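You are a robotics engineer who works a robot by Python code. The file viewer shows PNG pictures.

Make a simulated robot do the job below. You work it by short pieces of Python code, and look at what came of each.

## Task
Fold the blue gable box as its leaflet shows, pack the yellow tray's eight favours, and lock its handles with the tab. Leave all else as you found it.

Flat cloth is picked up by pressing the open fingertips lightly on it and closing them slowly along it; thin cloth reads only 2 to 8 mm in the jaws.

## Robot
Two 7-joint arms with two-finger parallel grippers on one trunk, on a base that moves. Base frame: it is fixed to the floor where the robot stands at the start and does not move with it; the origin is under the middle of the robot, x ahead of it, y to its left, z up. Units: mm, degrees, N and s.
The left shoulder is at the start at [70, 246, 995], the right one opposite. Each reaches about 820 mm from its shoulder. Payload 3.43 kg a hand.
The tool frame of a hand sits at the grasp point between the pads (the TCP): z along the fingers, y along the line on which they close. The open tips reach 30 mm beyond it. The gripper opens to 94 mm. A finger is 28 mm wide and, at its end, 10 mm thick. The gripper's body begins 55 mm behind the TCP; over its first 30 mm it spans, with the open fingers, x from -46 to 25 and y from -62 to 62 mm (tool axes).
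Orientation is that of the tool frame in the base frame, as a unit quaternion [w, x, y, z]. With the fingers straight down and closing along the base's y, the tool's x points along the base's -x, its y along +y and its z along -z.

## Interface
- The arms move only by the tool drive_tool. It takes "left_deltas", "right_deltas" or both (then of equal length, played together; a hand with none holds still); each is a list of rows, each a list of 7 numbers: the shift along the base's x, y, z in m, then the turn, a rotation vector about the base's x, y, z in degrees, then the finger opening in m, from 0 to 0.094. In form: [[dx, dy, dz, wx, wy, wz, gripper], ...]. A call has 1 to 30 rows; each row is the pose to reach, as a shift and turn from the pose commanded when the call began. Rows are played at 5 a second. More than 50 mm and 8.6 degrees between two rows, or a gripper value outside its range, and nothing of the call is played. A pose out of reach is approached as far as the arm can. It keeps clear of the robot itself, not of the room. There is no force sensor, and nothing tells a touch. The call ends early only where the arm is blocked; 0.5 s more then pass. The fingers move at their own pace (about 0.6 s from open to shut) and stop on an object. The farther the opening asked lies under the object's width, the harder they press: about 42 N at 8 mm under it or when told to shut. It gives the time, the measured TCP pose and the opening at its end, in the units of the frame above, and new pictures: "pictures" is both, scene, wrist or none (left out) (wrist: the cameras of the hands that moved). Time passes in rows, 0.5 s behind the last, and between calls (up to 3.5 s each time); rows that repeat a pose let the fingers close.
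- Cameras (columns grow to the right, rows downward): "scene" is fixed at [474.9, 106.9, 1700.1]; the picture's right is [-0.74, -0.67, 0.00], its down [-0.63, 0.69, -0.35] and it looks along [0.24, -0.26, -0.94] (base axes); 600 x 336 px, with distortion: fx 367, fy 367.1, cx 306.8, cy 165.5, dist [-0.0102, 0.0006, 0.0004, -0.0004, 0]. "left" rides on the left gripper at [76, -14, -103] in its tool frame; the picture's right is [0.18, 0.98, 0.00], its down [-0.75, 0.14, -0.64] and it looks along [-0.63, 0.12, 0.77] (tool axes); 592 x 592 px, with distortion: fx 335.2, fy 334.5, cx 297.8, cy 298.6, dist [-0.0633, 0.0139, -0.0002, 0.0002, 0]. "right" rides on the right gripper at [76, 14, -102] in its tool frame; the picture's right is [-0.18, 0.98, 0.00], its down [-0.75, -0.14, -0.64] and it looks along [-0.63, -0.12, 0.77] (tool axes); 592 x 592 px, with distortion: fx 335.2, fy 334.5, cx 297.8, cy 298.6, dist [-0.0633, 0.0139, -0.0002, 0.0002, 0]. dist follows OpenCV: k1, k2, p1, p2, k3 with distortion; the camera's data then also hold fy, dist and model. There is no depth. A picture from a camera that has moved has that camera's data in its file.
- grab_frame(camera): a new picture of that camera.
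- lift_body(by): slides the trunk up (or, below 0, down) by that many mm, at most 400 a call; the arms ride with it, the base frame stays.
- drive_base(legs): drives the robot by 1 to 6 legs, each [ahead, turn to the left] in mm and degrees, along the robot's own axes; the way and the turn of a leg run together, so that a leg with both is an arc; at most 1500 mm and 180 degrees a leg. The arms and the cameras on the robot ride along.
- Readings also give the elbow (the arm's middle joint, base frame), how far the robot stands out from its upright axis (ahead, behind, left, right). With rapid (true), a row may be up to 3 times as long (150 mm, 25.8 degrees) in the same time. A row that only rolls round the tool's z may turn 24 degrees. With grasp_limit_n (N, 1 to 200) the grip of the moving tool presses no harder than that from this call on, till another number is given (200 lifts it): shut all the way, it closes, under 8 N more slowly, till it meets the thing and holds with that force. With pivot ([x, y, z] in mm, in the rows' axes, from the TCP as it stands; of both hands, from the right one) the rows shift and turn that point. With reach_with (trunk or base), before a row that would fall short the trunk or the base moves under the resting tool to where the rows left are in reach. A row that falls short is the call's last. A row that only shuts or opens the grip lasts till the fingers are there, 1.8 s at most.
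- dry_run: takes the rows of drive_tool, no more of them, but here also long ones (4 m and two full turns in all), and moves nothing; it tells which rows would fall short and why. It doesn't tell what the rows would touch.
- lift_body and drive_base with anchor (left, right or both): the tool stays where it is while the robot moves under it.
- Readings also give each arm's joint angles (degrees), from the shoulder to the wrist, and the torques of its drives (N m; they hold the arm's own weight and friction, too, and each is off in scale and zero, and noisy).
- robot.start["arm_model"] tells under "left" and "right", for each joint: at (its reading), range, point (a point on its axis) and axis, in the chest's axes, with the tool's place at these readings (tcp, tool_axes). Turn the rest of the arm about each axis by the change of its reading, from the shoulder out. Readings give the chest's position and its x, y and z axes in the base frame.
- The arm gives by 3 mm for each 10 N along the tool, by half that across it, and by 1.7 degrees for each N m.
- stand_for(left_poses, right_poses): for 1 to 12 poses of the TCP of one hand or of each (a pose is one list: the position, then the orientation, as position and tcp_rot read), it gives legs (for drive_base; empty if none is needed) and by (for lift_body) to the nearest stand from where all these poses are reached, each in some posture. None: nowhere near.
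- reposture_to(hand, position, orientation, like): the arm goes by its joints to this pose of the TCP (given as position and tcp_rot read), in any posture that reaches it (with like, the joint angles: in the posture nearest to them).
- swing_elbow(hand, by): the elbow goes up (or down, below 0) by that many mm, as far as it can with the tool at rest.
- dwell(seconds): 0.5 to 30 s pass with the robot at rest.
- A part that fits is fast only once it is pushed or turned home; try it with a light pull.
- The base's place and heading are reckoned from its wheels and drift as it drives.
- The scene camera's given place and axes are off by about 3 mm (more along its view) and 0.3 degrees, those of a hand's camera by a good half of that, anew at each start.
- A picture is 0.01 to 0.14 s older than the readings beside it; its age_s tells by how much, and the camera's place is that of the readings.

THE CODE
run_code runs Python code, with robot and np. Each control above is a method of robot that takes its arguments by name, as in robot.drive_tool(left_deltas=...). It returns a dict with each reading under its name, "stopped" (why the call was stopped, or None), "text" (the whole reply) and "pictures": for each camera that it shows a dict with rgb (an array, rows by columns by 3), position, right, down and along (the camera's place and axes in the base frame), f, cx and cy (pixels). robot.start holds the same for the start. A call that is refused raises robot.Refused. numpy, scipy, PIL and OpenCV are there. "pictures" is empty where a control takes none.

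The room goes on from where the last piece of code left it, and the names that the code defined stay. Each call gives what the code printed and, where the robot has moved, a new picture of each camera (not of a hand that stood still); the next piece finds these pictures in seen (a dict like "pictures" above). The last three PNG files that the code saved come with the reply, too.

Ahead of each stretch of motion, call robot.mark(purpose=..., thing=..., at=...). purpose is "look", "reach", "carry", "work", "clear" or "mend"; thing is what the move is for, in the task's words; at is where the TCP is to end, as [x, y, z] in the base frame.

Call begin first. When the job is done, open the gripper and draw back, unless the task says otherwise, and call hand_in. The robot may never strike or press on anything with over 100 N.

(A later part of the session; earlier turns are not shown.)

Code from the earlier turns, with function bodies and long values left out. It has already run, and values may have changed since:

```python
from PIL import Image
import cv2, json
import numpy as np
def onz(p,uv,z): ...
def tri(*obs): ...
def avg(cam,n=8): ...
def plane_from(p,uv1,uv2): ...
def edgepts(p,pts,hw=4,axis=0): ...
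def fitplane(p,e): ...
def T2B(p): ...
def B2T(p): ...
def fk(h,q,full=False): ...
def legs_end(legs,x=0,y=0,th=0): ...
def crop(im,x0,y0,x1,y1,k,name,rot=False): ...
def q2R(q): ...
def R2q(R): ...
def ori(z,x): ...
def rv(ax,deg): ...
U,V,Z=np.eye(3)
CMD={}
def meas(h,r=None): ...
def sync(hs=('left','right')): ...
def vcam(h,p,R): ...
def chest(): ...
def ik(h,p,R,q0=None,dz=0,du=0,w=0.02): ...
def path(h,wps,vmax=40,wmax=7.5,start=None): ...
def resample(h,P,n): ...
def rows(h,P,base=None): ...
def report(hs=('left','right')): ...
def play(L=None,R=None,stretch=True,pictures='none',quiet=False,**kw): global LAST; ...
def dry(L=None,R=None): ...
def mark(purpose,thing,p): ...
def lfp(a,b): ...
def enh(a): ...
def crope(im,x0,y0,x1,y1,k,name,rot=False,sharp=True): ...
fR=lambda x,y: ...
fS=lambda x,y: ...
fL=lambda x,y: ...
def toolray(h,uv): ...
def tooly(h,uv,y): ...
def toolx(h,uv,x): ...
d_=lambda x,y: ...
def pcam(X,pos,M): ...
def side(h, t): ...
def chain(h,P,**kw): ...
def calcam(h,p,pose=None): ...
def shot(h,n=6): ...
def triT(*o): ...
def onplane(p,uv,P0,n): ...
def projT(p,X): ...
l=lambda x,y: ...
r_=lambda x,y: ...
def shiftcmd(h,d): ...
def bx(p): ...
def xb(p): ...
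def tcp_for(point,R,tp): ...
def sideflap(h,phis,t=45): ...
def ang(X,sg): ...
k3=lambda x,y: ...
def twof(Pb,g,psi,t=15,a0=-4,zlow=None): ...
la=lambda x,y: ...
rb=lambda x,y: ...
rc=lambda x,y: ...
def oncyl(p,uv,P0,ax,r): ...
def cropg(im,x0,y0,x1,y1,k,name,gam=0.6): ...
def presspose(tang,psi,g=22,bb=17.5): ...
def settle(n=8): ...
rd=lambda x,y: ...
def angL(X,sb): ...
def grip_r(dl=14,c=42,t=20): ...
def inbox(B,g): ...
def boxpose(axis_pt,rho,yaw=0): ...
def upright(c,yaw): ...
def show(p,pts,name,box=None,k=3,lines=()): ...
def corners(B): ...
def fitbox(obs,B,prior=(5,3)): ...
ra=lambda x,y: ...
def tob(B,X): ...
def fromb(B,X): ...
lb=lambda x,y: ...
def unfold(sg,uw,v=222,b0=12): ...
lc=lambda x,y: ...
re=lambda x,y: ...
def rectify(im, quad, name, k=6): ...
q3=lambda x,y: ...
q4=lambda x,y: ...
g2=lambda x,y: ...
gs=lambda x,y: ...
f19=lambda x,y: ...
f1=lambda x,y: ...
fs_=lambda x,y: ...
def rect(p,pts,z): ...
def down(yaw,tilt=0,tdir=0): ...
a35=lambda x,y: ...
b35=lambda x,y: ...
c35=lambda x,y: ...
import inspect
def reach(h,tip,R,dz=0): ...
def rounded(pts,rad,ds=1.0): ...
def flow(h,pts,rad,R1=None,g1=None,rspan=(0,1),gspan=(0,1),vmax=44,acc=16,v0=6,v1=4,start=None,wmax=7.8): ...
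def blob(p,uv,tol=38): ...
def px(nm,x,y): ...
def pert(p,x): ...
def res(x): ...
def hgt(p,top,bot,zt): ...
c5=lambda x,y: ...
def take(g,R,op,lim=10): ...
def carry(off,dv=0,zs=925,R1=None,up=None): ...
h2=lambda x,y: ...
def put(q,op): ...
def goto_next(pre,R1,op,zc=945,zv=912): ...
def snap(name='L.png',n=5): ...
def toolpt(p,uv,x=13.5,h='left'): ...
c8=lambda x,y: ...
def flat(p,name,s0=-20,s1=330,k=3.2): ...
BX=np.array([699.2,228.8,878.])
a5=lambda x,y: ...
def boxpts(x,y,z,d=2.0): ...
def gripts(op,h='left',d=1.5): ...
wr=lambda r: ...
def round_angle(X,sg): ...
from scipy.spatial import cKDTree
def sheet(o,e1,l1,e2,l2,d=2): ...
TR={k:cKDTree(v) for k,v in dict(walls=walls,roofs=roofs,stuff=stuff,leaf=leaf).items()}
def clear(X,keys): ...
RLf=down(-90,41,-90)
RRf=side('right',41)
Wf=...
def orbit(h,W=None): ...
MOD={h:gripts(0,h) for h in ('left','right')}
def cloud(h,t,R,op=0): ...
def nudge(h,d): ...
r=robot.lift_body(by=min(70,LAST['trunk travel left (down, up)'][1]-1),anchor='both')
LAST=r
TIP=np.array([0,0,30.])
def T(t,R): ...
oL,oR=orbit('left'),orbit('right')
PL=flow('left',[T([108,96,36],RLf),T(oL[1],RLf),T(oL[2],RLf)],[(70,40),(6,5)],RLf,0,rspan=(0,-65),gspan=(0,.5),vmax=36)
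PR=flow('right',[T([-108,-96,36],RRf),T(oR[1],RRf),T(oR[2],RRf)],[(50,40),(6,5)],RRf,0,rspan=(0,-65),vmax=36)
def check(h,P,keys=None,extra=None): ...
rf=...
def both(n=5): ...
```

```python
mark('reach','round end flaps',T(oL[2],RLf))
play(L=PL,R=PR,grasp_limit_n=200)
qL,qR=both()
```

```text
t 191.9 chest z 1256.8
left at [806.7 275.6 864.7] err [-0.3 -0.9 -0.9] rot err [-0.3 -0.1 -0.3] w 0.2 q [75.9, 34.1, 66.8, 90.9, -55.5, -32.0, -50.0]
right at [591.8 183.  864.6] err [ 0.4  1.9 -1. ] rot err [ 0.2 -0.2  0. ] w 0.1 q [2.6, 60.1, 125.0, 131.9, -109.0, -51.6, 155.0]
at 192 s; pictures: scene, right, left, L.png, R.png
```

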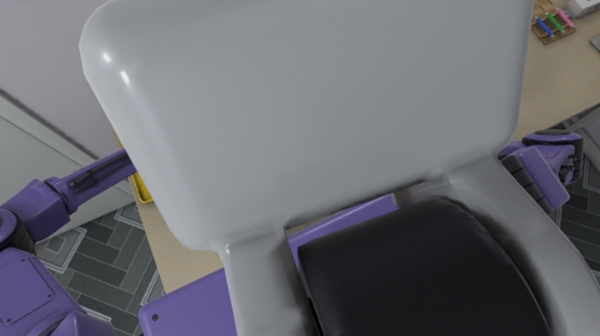

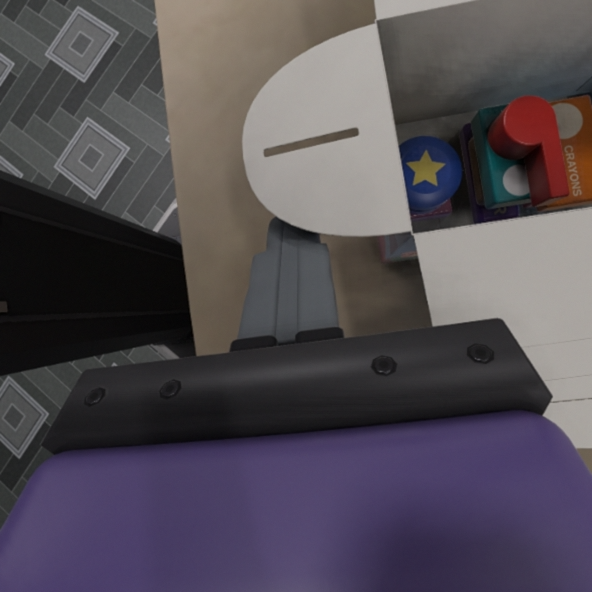

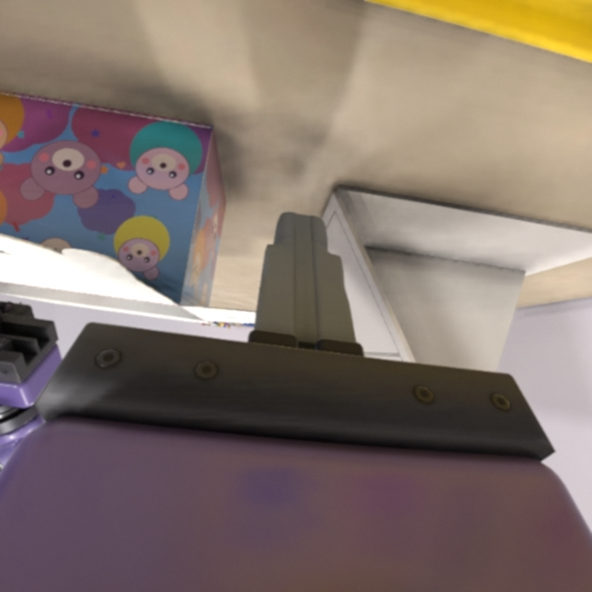

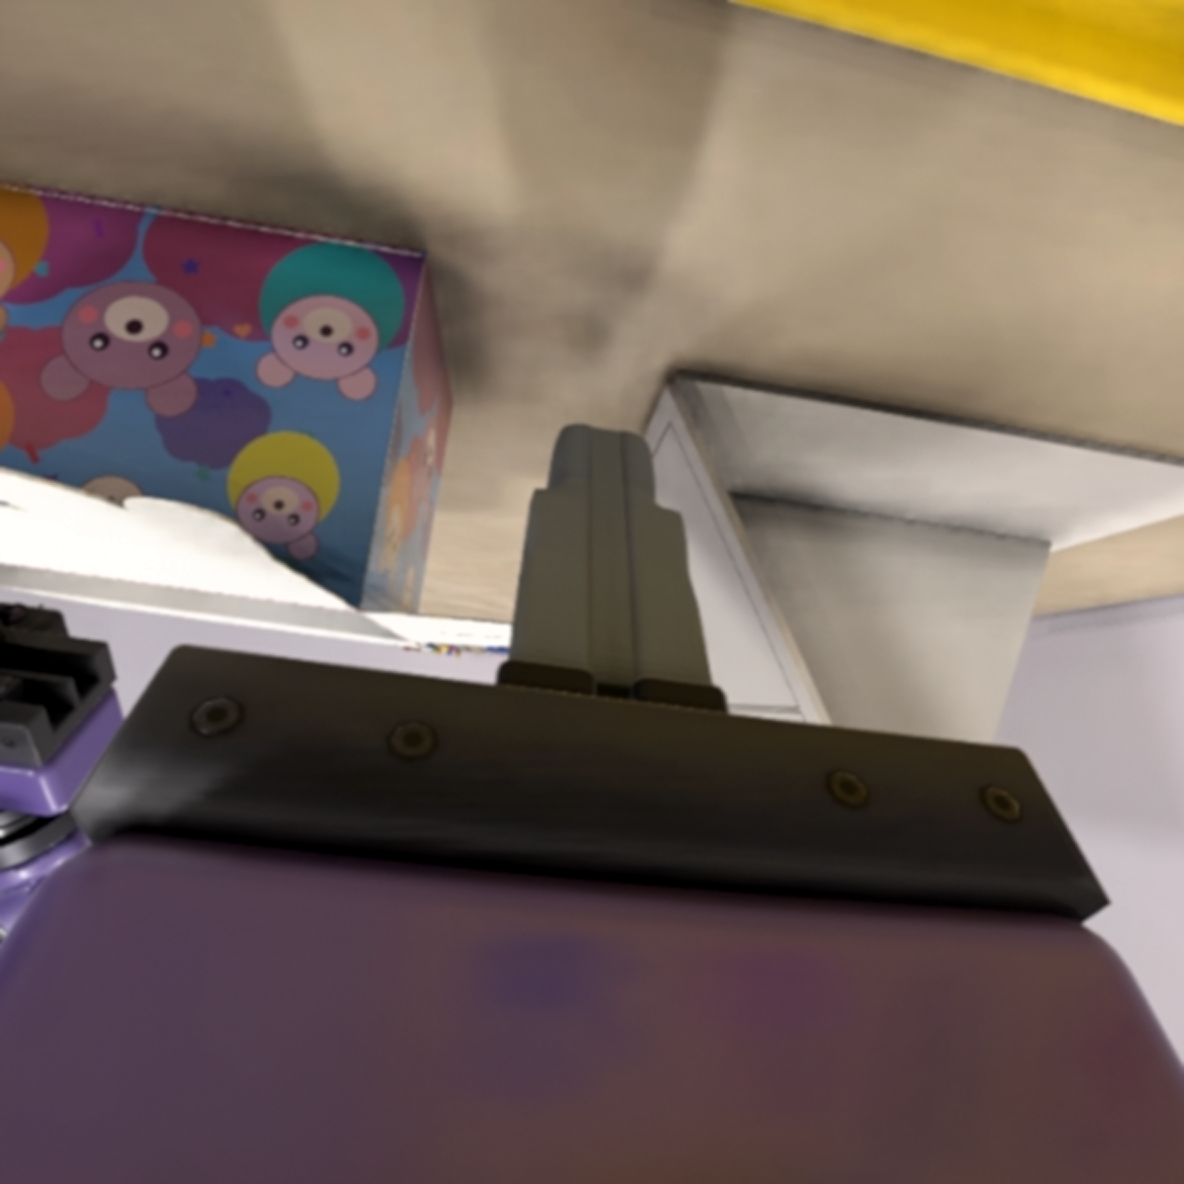

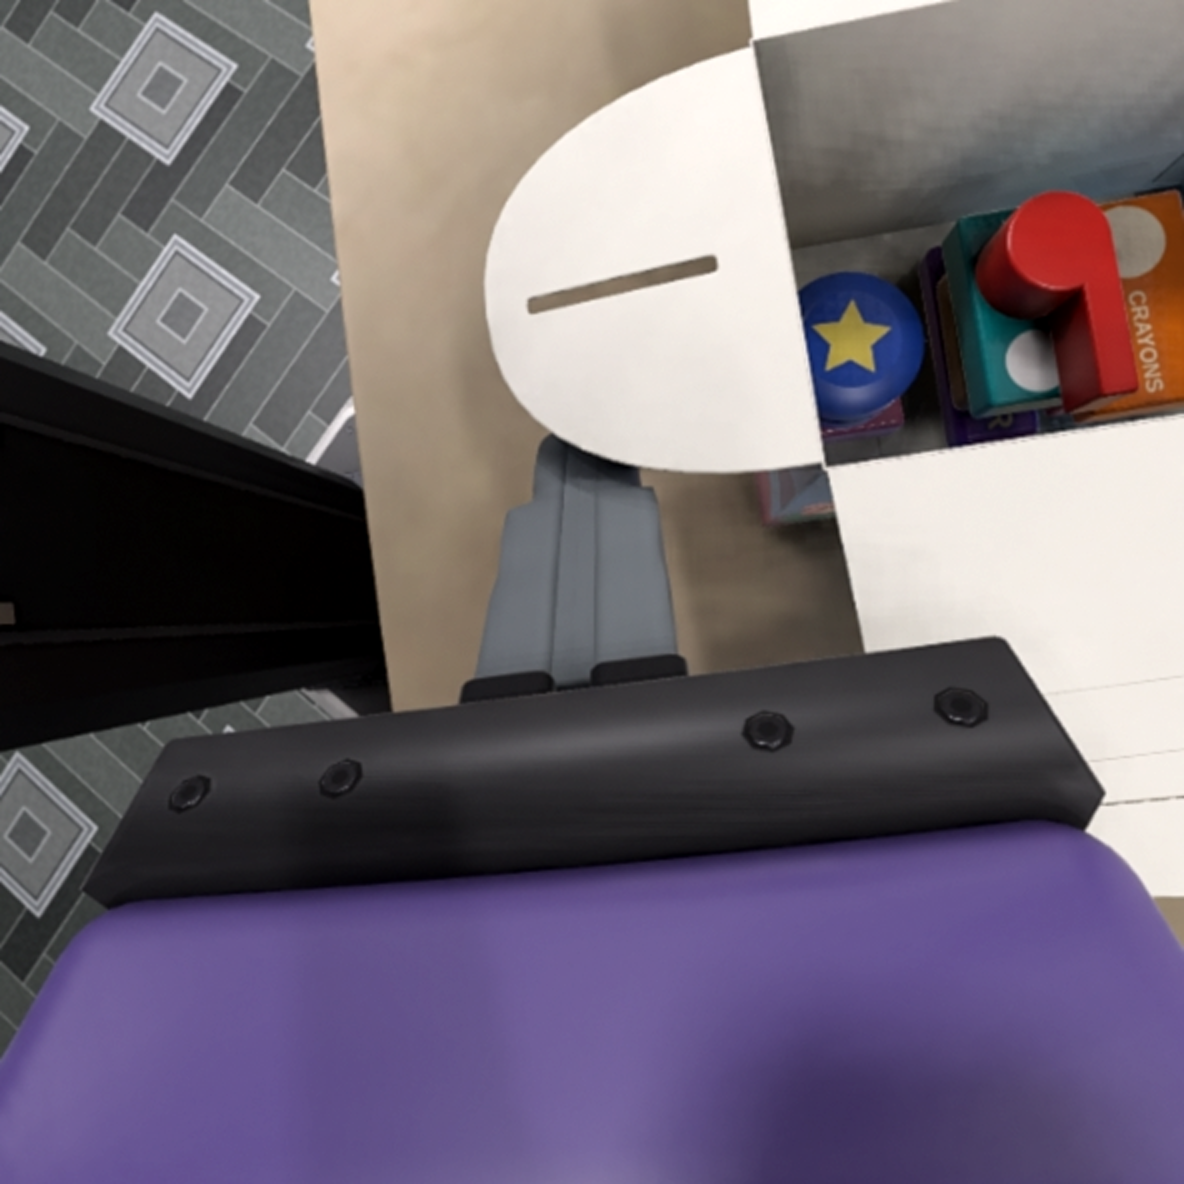

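```python
mark('work','round end flaps',T(oL[12],RLf))
play(L=[(T(t,RLf),RLf,0) for t in oL[3:13]],R=[(T(t,RRf),RRf,0) for t in oR[3:13]])
qL,qR=both()
```

```text
t 194.3 chest z 1256.6
left at [724.7 249.8 908.9] err [-0.3  1.3  0.3] rot err [-0.3 -0.1 -0.3] w 0.2 q [91.8, 33.2, 52.4, 112.4, -82.3, -17.9, -17.8]
right at [673.6 208.6 908.9] err [ 0.2 -0.6  0.3] rot err [ 0.3 -0.3 -0. ] w 0.1 q [17.9, 50.3, 126.2, 125.4, -95.9, -65.7, 160.8]
at 194 s; pictures: scene, right, left, L.png, R.png
```

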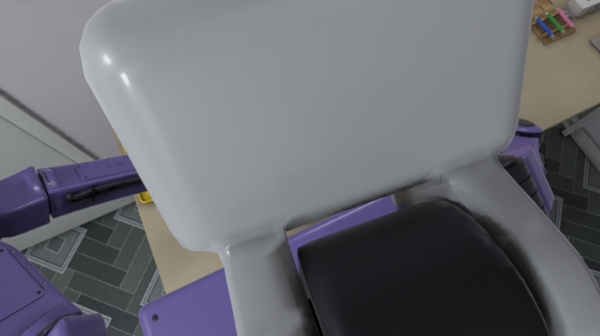

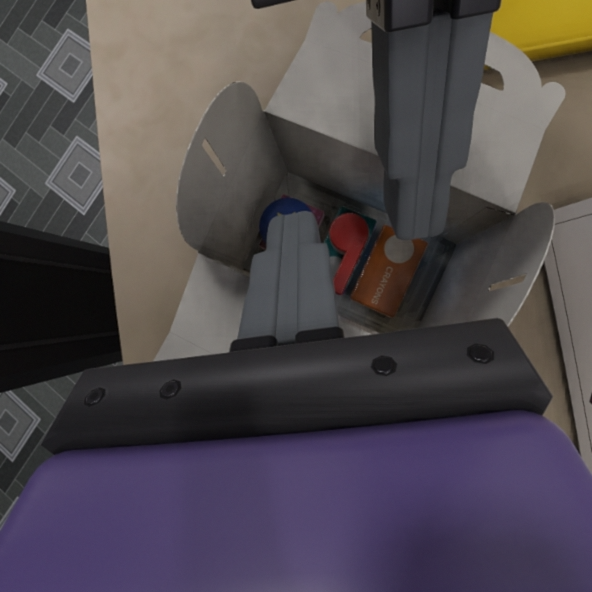

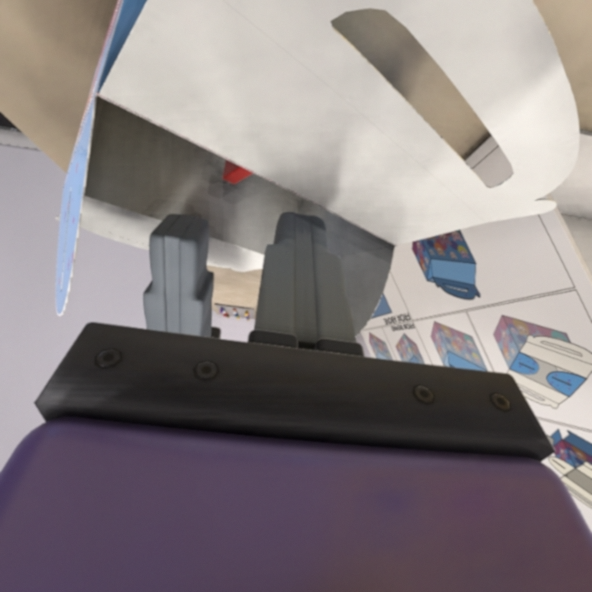

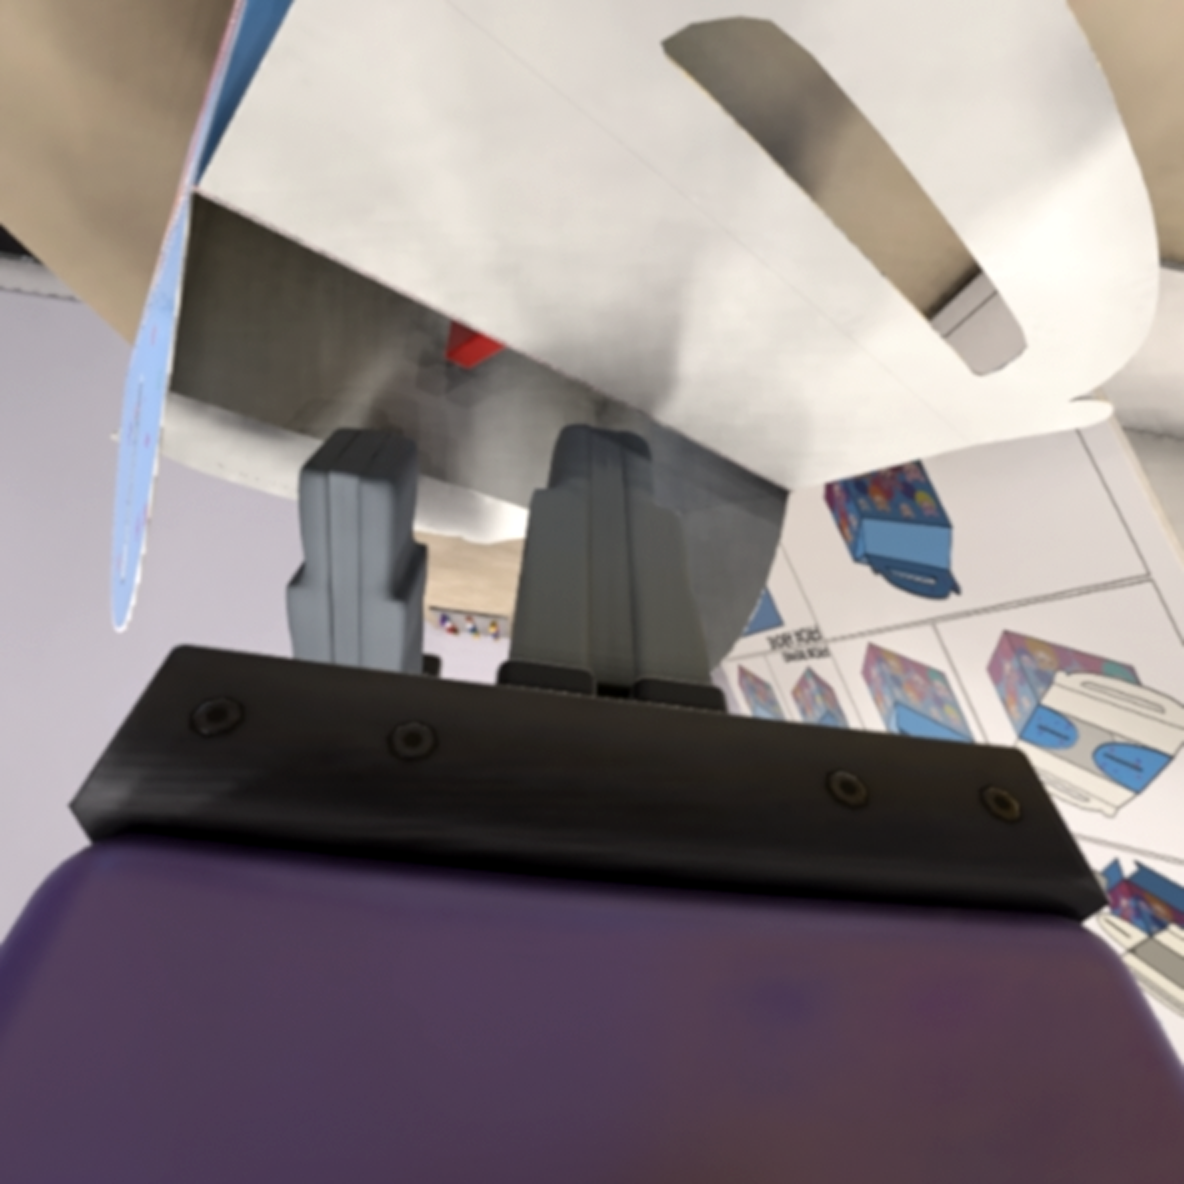

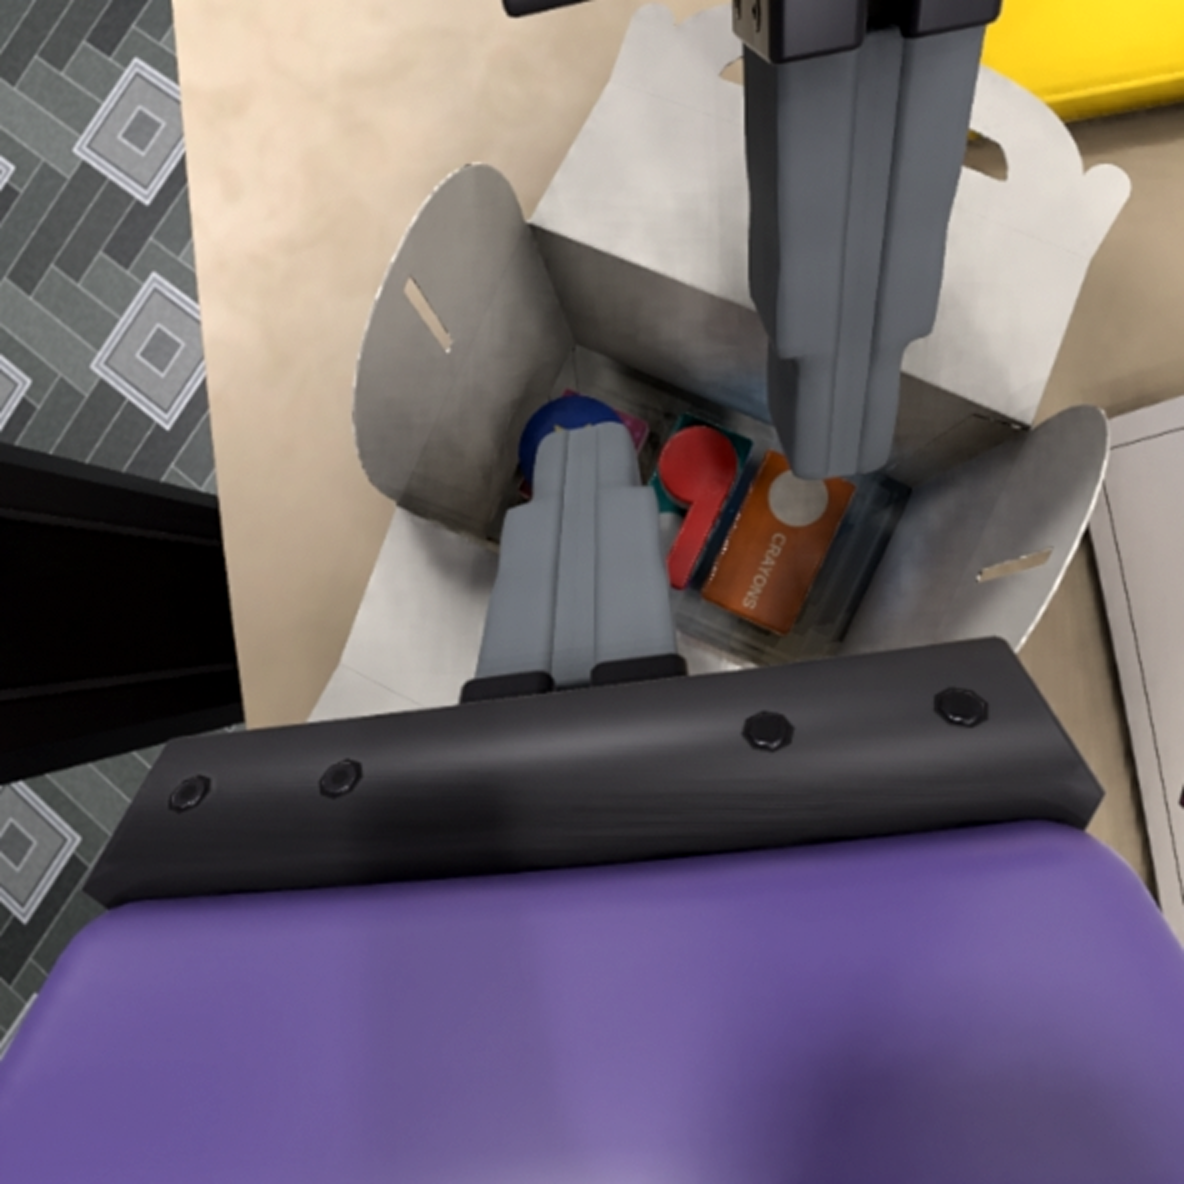

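```python
cs={'hole-near':triT((qR,h2(530,223)),(qL,h2(195,188))),'hole-far':triT((qR,h2(1031,427)),(qL,h2(790,491))),'tab-near':triT((qR,h2(399,504)),(qL,h2(171,391)))}
for k,v in cs.items(): print(k,v)
A=[onplane(qR,h2(*u),[0,0,878],Z) for u in [(530,223),(1031,427),(399,504)]];print(np.round(A,1))
e=A[1]-A[0];print('len',np.linalg.norm(e),'yaw',np.degrees(np.arctan2(e[1],e[0])),'centre',(A[1]+A[2])/2,np.linalg.norm(A[2]-A[0]),np.degrees(np.arctan2(*(A[0]-A[2])[1::-1])))
print('near slot',triT((qR,h2(409,281)),(qL,h2(122,580))),triT((qR,h2(450,349)),(qL,h2(142,378))))
crope(qR['rgb'],160,60,592,345,3,'a.png')
```

```text
hole-near (array([665.7, 296.2, 878.8]), [0.3, 0.3])
hole-far (array([771.5, 227.6, 879.9]), [0.2, 0.2])
tab-near (array([628.9, 230.6, 880.9]), [3.2, 3.2])
[[665.8 296.5 878. ]
 [772.7 228.  878. ]
 [624.4 232.5 878. ]]
len 126.97634009795402 yaw -32.65629186151952 centre [698.6 230.3 878. ] 76.22386070972067 57.09990384134131
near slot (array([649.3, 261.9, 924.2]), [0.4, 0.4]) (array([645.5, 263.1, 890.9]), [0.3, 0.3])
at 194 s; pictures: a.png
```

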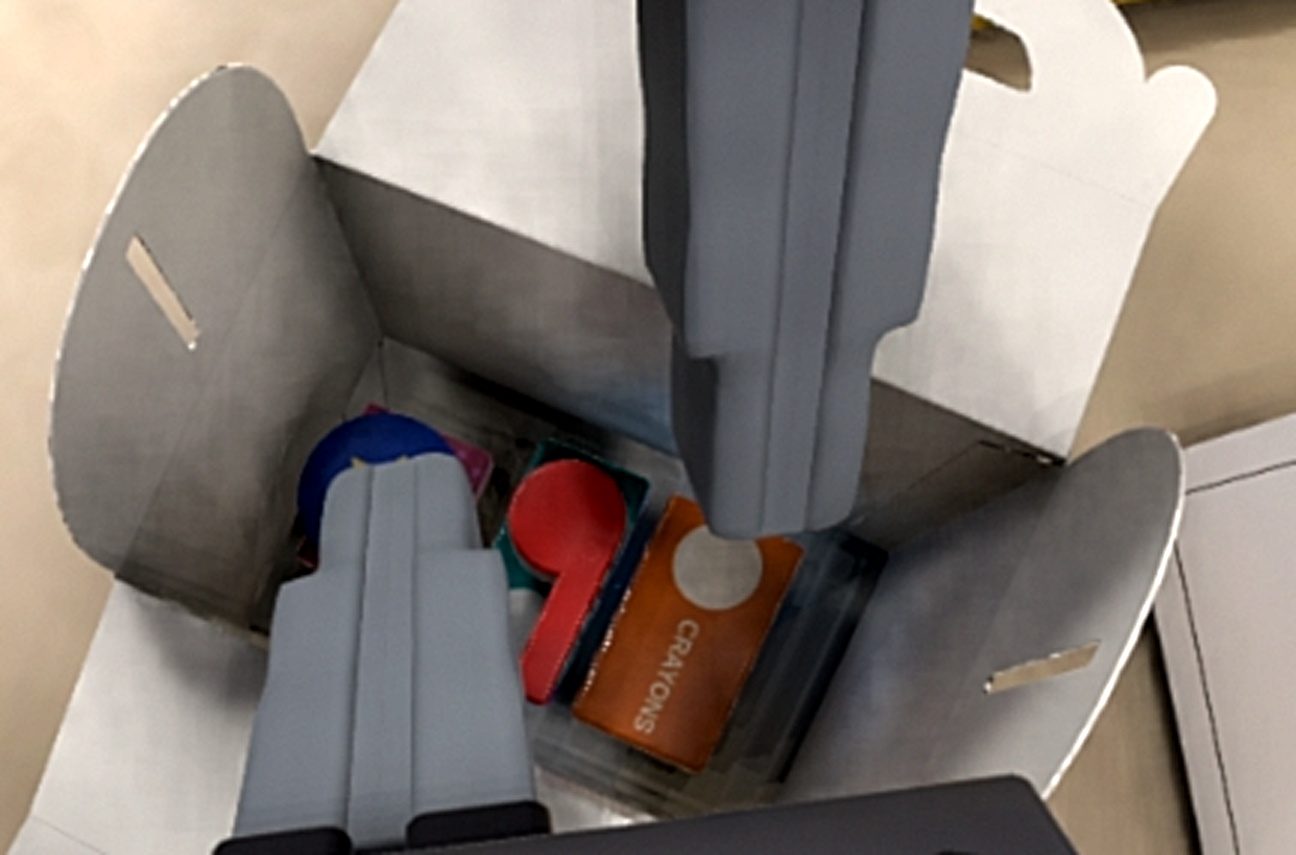

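```python
BX=np.array([698.6,229.8,878.]);YAW=-32.8;RY=rv(Z,YAW)
def T(t,R): return tcp_for(BX+RY.apply(np.array(t,float)),RY*R,TIP)     # tip point and hand attitude in the box frame
def PB(t,R,g=0): return (T(t,R),RY*R,g)
def cloudW(h,p,R,g=0):
    F,B=MOD[h] if g<0.5 else gripts(g,h);f=lambda X:RY.inv().apply(p+R.apply(X)-BX);return f(F),f(B)
def setleaf(): TR['leaf']=cKDTree(RY.inv().apply(sheet(np.array([835,-187,812])-BX,V,424,np.array([50,0,85])/98.6,320,5)))
setleaf()
def roundpts(s,ang): return np.array([[s*(63.8-r*np.sin(np.radians(ang))),v,r*np.cos(np.radians(ang))] for r in np.arange(0,56,1.5) for v in np.arange(-wr(r),wr(r)+.1,1.5)])
TR['round']=cKDTree(np.vstack([roundpts(1,6),roundpts(-1,6)]))
RA={'left':lambda t:down(0,t,0),'right':lambda t:down(-90,t,180)};SG={'left':-1,'right':1}
def tip_for_angle(h,ang,r,t,db=0):
    """tip place such that the finger just carries the round flap to ang, touching at about radius r"""
    R=RA[h](t);F=R.apply(MOD[h][0]-TIP);s=SG[h];an=np.radians(ang);n=np.array([-s*np.cos(an),0,-np.sin(an)]);e=np.array([-s*np.sin(an),0,np.cos(an)])
    Ft=F[(MOD[h][0][:,2]>20)];d=Ft@n;c=Ft[d>d.max()-.05].mean(0);c[1]=0
    return np.array([s*63.8,db,0])+e*r-c
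plan=[(-12,44,28),(6,44,28),(24,43,28),(42,41,28),(60,37,28),(76,33,28),(92,31,28),(107,31,26),(120,32,24),(131,33,22),(139,34,21)]
for ang,r,t in plan:
    o={}
    for h in SG:
        tp=tip_for_angle(h,ang,r,t);X,Y=cloudW(h,*PB(tp,RA[h](t)));o[h]=np.vstack([X,Y]);print(h[0],tp.round(),np.round(round_angle(X,SG[h])),list(clear(o[h],['walls','stuff','leaf']).values()),end=' | ')
    print('hands',cKDTree(o['left']).query(o['right'])[0].min().round())
def seq(h,poses):
    q=None;out=[]
    for t,R in poses:
        for k in range(1):
            q,e=ik(h,T(t,R),RY*R,q);out.append((round(e,1),q.round().astype(int).tolist()))
    for x in out: print('  ',h,x)
seq('left',[([-40,50,60],down(-30,30,-40)),([-80,0,44],RA['left'](28)),([-33,0,-20],RA['left'](21)),([-40,40,60],down(0,30,-45)),([0,130,0],down(0,55,-90)),([0,80,-25],down(0,70,-90)),([0,55,35],down(0,60,-90)),([-30,20,80],down(0,25,-45)),([-51,0,17],down(0,25,0))])
seq('right',[([40,-50,60],down(-70,32,140)),([80,0,44],RA['right'](28)),([33,0,-20],RA['right'](21)),([40,-40,60],down(-90,30,135)),([0,-130,0],side('right',55)),([0,-80,-25],side('right',70)),([0,-55,35],side('right',60)),([10,-10,35],side('right',20))])
```

```text
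l [-85.   0.  37.] [-12.  44.  -2.] [42.3, 87.4, 225.8] | r [80.  0. 36.] [-12.  44.  -9.] [39.2, 92.0, 44.1] | hands 146.0
l [-71.   0.  37.] [ 6. 44. -5.] [36.5, 83.1, 215.2] | r [67.  0. 38.] [ 6. 44.  6.] [35.7, 84.5, 55.0] | hands 118.0
l [-58.   0.  33.] [24. 43. -5.] [27.3, 73.3, 202.7] | r [53.  0. 35.] [24. 44.  7.] [31.4, 74.5, 63.0] | hands 92.0
l [-48.   0.  24.] [42. 41.  3.] [18.2, 60.8, 190.5] | r [43.  0. 27.] [42. 42. -6.] [26.8, 62.4, 66.9] | hands 72.0
l [-44.   0.  12.] [60. 37.  3.] [10.1, 48.1, 181.0] | r [37.  0. 16.] [ 60.  38. -11.] [21.7, 49.9, 65.8] | hands 61.0
l [-20.   0.  14.] [76. 33.  0.] [30.6, 38.8, 164.0] | r [26.  0. 11.] [76. 33. -0.] [26.3, 40.7, 72.3] | hands 27.0
l [-21.   0.   5.] [92. 31.  0.] [26.8, 31.3, 160.2] | r [25.  0.  2.] [92. 31. -6.] [24.0, 32.6, 68.2] | hands 27.0
l [-22.   0.  -3.] [107.  31.   0.] [22.7, 24.5, 156.8] | r [26.  0. -6.] [107.  31. -13.] [18.4, 25.1, 68.0] | hands 28.0
l [-24.   0. -11.] [120.  32.  -3.] [18.8, 18.5, 154.7] | r [ 27.   0. -14.] [120.  32. -10.] [13.9, 19.3, 67.4] | hands 31.0
l [-26.   0. -17.] [131.  33.   3.] [15.0, 13.7, 154.2] | r [ 29.   0. -20.] [131.  33.  -9.] [10.4, 16.3, 66.6] | hands 29.0
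l [-29.   0. -21.] [139.  34.   0.] [11.6, 10.5, 154.6] | r [ 32.   0. -25.] [139.  33. -12.] [7.3, 15.8, 64.8] | hands 30.0
   left (0.0, [97, 48, 57, 134, -107, -45, 44])
   left (0.0, [81, 31, 63, 142, -122, -90, 117])
   left (0.0, [77, 24, 64, 124, -118, -80, 105])
   left (0.0, [82, 51, 72, 133, -101, -54, 69])
   left (0.0, [55, 40, 99, 78, -30, -88, 14])
   left (0.0, [47, 32, 102, 67, -19, -93, 6])
   left (0.0, [53, 40, 100, 89, -32, -81, 19])
   left (0.0, [56, 44, 102, 132, -94, -85, 76])
   left (0.0, [48, 35, 89, 133, -124, -101, 96])
   right (0.1, [81, 59, 76, 121, -62, -62, 172])
   right (0.0, [110, 18, 39, 91, -12, -65, 172])
   right (0.0, [109, 7, 32, 97, -19, -43, 172])
   right (0.0, [124, 33, 28, 122, -31, -25, 159])
   right (0.0, [101, 72, 12, 138, -73, 29, 108])
   right (0.0, [78, 54, 27, 122, -98, 54, 123])
   right (0.0, [102, 48, 18, 138, -66, 48, 112])
   right (0.0, [137, -10, 25, 130, -9, 12, 150])
at 194 s; pictures: none, as the robot has not moved
```

```python
for psi in (0,12,24):
    for lam in (0,10,20):
        Rf=lambda t:rv(U,lam)*down(-90+psi,t,180)
        q=None;out=[]
        for t,R in [([10,-48,60],side('right',38)),([55,-45,62],Rf(20)),([80,0,44],Rf(28)),([43,0,27],Rf(28)),([26,0,0],Rf(28)),([32,0,-25],Rf(21))]:
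            q,e=ik('right',T(t,R),RY*R,q,w=0.3);out.append((round(e,1),int(q[6]),int(q[5])))
        print(psi,lam,out,(Rf(28).apply(Z)).round(2))
print(LAST['right_joint angles'],LAST['left_joint angles'])
```

```text
0 0 [(50.1, 171, -50), (11.4, 171, -50), (1.9, 171, -63), (0.5, 171, -57), (0.3, 171, -52), (0.8, 171, -43)] [-0.5  0.  -0.9]
0 10 [(50.1, 171, -50), (14.0, 171, -46), (1.8, 169, -56), (0.6, 170, -50), (0.3, 170, -45), (1.3, 171, -34)] [-0.5  0.1 -0.9]
0 20 [(50.1, 171, -50), (27.9, 171, -55), (1.5, 171, -58), (1.6, 171, -49), (0.6, 171, -44), (3.0, 171, -29)] [-0.5  0.3 -0.8]
12 0 [(50.1, 171, -50), (13.1, 171, -59), (1.8, 169, -68), (0.5, 170, -63), (0.3, 170, -58), (1.1, 171, -49)] [-0.5  0.  -0.9]
12 10 [(50.1, 171, -50), (20.1, 171, -61), (1.5, 170, -67), (0.8, 171, -61), (0.4, 171, -56), (2.5, 171, -43)] [-0.5  0.1 -0.9]
12 20 [(50.1, 171, -50), (24.6, 171, -71), (2.9, 171, -75), (3.1, 171, -66), (1.2, 171, -60), (6.2, 171, -47)] [-0.5  0.3 -0.8]
24 0 [(50.1, 171, -50), (16.1, 171, -73), (1.6, 168, -79), (0.5, 171, -74), (0.3, 171, -70), (1.7, 171, -61)] [-0.5  0.  -0.9]
24 10 [(50.1, 171, -50), (20.9, 171, -80), (1.4, 171, -86), (1.8, 171, -78), (0.5, 171, -74), (4.2, 171, -63)] [-0.5  0.1 -0.9]
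24 20 [(50.1, 171, -50), (11.4, 171, -85), (1.5, 169, -93), (0.5, 171, -90), (0.3, 170, -87), (0.9, 171, -83)] [-0.5  0.3 -0.8]
[17.9, 50.3, 126.2, 125.4, -95.9, -65.7, 160.8] [91.8, 33.2, 52.4, 112.4, -82.3, -17.9, -17.8]
at 194 s; pictures: none, as the robot has not moved
```

```python
def turn_pose(h,psi,a=34,z=-5,gap=0,C=None):
    s=1 if h=='left' else -1;R=RLf if h=='left' else RRf;Q=rv(Z,psi);F=Q.inv().apply(R.apply(MOD[h][0]-TIP));k=F[:,2]+z<0.3
    b=s*(38.2-gap)-s*(s*F[k,1]).max();t=(BX if C is None else C)+Q.apply([s*a,b,z]);return (tcp_for(t,R,TIP),R,0)
PT={}
for h in SG:
    PT[h]=[turn_pose(h,YAW,a=28,z=0,gap=14),turn_pose(h,YAW,a=33,z=-5,gap=4)]+[turn_pose(h,p) for p in (-32.8,-27,-19,-11,-4,0)]
    print(h,[np.round(p+R.apply(TIP)-BX).tolist() for p,R,g in PT[h]])
for i,psi in enumerate((YAW,YAW,-32.8,-27,-19,-11,-4,0)):
    RY=rv(Z,psi);setleaf();o={h:np.vstack(cloudW(h,*PT[h][i])) for h in SG}
    print(psi,[list(clear(o[h],TR).values()) for h in SG],cKDTree(o['left']).query(o['right'])[0].min().round())
print(list(TR));dry(L=PT['left'],R=PT['right'])
RY=rv(Z,0);setleaf()
RA={'left':lambda t:down(-90,t,180),'right':lambda t:down(-90,t,0)};SG={'left':1,'right':-1}
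for h,s in SG.items():
    q=None;out=[]
    for t,R in [([s*40,s*40,40],RLf if s>0 else RRf),([s*70,s*35,62],rv(U,-s*20)*RA[h](15)),([s*84,0,38],RA[h](28)),([s*43,0,27],RA[h](28)),([s*26,0,0],RA[h](28)),([s*32,0,-25],RA[h](21))]:
        q,e=ik(h,T(t,R),RY*R,q,w=0.1);out.append((round(e,1),q.round().astype(int).tolist()))
    for x in out: print(h,x)
```

```text
left [[26.0, -12.0, 0.0], [33.0, -10.0, -5.0], [36.0, -7.0, -5.0], [37.0, -3.0, -5.0], [37.0, 2.0, -5.0], [36.0, 8.0, -5.0], [35.0, 13.0, -5.0], [34.0, 16.0, -5.0]]
right [[-26.0, 12.0, 0.0], [-33.0, 10.0, -5.0], [-36.0, 7.0, -5.0], [-37.0, 3.0, -5.0], [-37.0, -2.0, -5.0], [-36.0, -8.0, -5.0], [-35.0, -13.0, -5.0], [-34.0, -16.0, -5.0]]
-32.8 [[11.3, 11.9, 18.7, 116.9, 13.7], [11.3, 11.9, 17.6, 152.7, 13.3]] 24.0
-32.8 [[3.8, 4.3, 16.8, 108.1, 17.3], [3.8, 4.3, 14.6, 156.4, 17.3]] 38.0
-32.8 [[1.0, 1.3, 17.5, 105.5, 16.3], [1.0, 1.3, 15.1, 159.0, 16.3]] 44.0
-27 [[0.8, 1.3, 17.9, 105.2, 16.6], [0.8, 1.3, 15.4, 159.4, 16.5]] 46.0
-19 [[0.8, 1.5, 18.9, 105.2, 16.5], [0.8, 1.5, 15.9, 159.5, 16.5]] 50.0
-11 [[0.5, 1.4, 20.3, 106.2, 14.9], [0.5, 1.4, 16.6, 159.0, 14.9]] 52.0
-4 [[0.8, 1.4, 21.9, 107.8, 13.4], [0.8, 1.4, 17.3, 158.0, 13.3]] 51.0
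0 [[0.5, 1.3, 22.9, 109.2, 12.3], [0.5, 1.3, 17.8, 157.2, 12.2]] 51.0
['walls', 'roofs', 'stuff', 'leaf', 'round']
left 8 every row is in reach
right 8 every row is in reach
left (0.3, [93, 44, 57, 116, -70, -27, -29])
left (0.4, [99, 26, 61, 96, -40, -64, -22])
left (0.6, [92, -1, 59, 61, -19, -97, -11])
left (0.1, [93, 2, 58, 73, -23, -89, -8])
left (0.0, [91, 2, 57, 74, -27, -84, -9])
left (0.1, [91, 2, 54, 77, -37, -75, -8])
right (0.1, [17, 61, 130, 133, -89, -64, 159])
right (19.5, [-20, 7, 147, 144, -131, -129, 172])
right (18.5, [-20, 9, 127, 139, -164, -124, 172])
right (7.3, [-15, 8, 129, 133, -164, -121, 172])
right (5.4, [-12, 10, 130, 128, -164, -115, 172])
right (0.0, [-13, 7, 133, 124, -160, -117, 172])
at 194 s; pictures: scene
```

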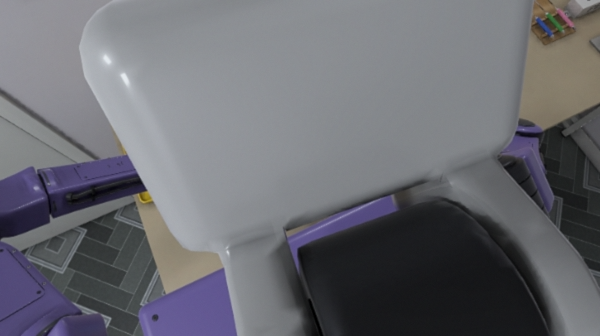

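```python
mark('mend','gable box, turned on the table',PT['left'][-1][0])
play(L=PT['left'],R=PT['right'])
qL,qR=both()
```

```text
t 196.6 chest z 1257.0
left at [730.5 261.9 898.8] err [-2.1 -3.4  3.2] rot err [-1.1 -0.2 -0.3] w 0.2 q [88.5, 36.0, 54.1, 110.7, -76.3, -19.0, -27.1]
right at [664.3 198.4 898.6] err [-0.3  4.   3. ] rot err [ 0.8 -0.4 -0.2] w 0.1 q [18.2, 54.0, 123.5, 125.6, -96.2, -60.1, 157.5]
at 197 s; pictures: scene, right, left, L.png, R.png
```

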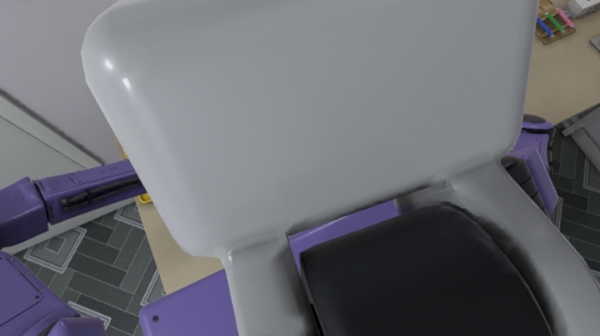

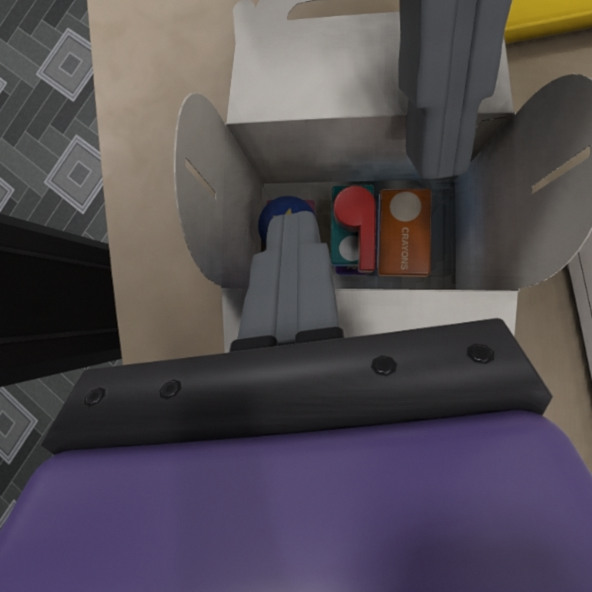

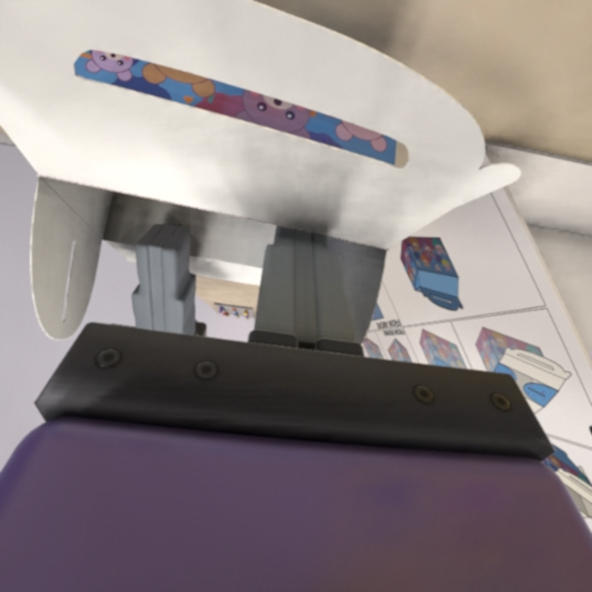

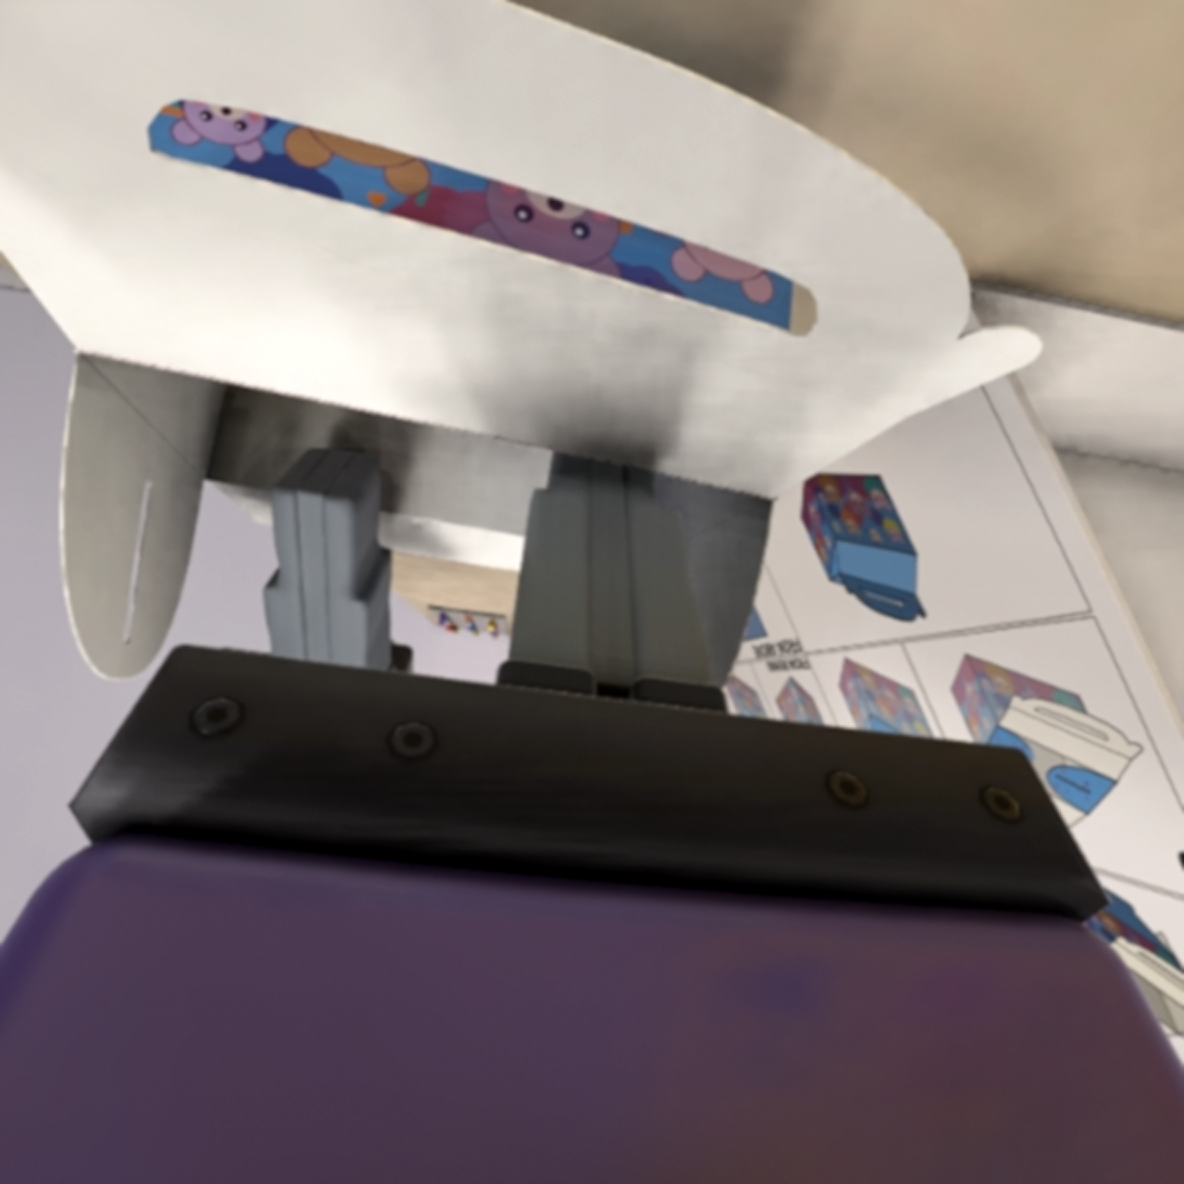

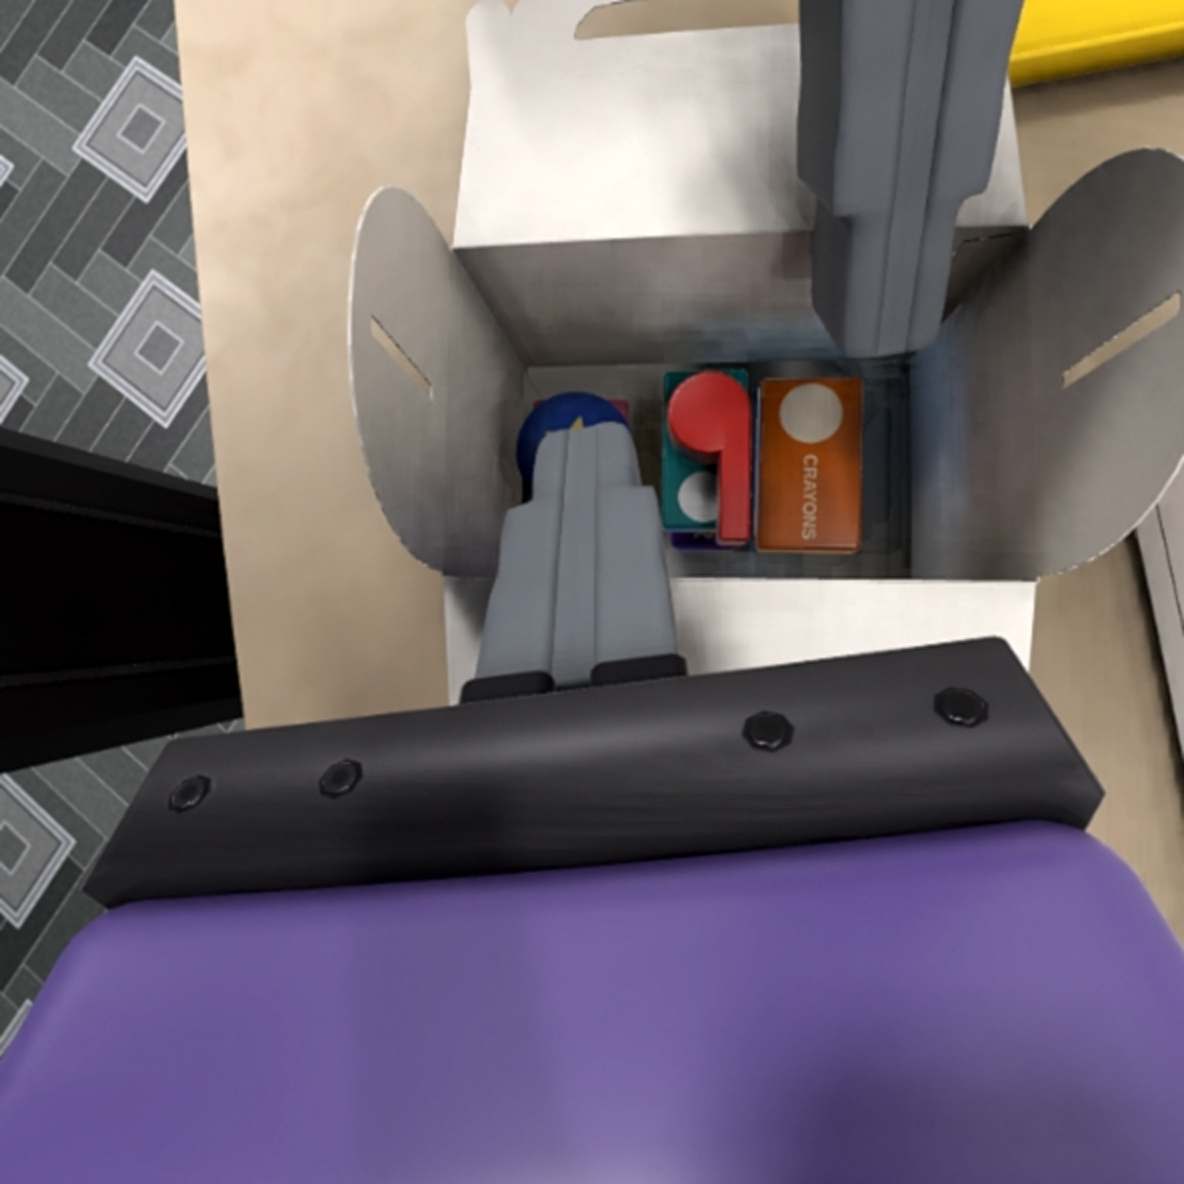

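```python
def boxpose(p,uvs,z=878):
    """uvs: hole-near, hole-far, tab-far, tab-near rim corners (None if hidden)"""
    M=np.array([[-63.8,38.4],[63.8,38.4],[63.8,-38.4],[-63.8,-38.4]]);k=[i for i,u in enumerate(uvs) if u is not None]
    A=np.array([onplane(p,h2(*uvs[i]),[0,0,z],Z)[:2] for i in k]);m=M[k];a0,m0=A.mean(0),m.mean(0);H=(m-m0).T@(A-a0);an=np.arctan2(H[0,1]-H[1,0],H[0,0]+H[1,1])
    Q=np.array([[np.cos(an),-np.sin(an)],[np.sin(an),np.cos(an)]]);c=a0-Q@m0;print('corners',A.round(1).tolist(),'res',(A-(m@Q.T+c)).round(1).tolist());return c,np.degrees(an)
print(boxpose(qR,[(453,248),(1029,226),(1036,580),(443,575)]))
print(triT((qR,h2(453,248)),(qL,h2(77,351))),triT((qR,h2(1029,226)),(qL,h2(773,499))),triT((qR,h2(443,575)),(qL,h2(205,479))))
print('near slot',triT((qR,h2(372,318)),(qL,h2(128,641))),triT((qR,h2(432,396)),(qL,h2(149,482))))
print(LAST['left_joint torques'],LAST['right_joint torques'])
```

```text
corners [[639.4, 278.4], [765.4, 259.3], [754.0, 183.7], [627.8, 202.7]] res [[0.1, -0.1], [-0.1, -0.2], [0.0, 0.2], [-0.1, 0.1]]
(array([696.7, 231. ]), np.float64(-8.597714470017225))
(array([640.5, 277.3, 878.8]), [0.9, 0.9]) (array([765.2, 258.9, 879.2]), [0.5, 0.5]) (array([628.9, 202.3, 878.6]), [0.9, 0.9])
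near slot (array([638.1, 240. , 924.2]), [1.1, 1.1]) (array([635.1, 239. , 889.9]), [0.9, 0.9])
[12.88, 5.07, 2.96, -2.1, -0.59, -1.19, 0.03] [5.09, 12.04, 3.3, 2.94, -0.14, -1.6, 0.09]
at 197 s; pictures: none, as the robot has not moved
```

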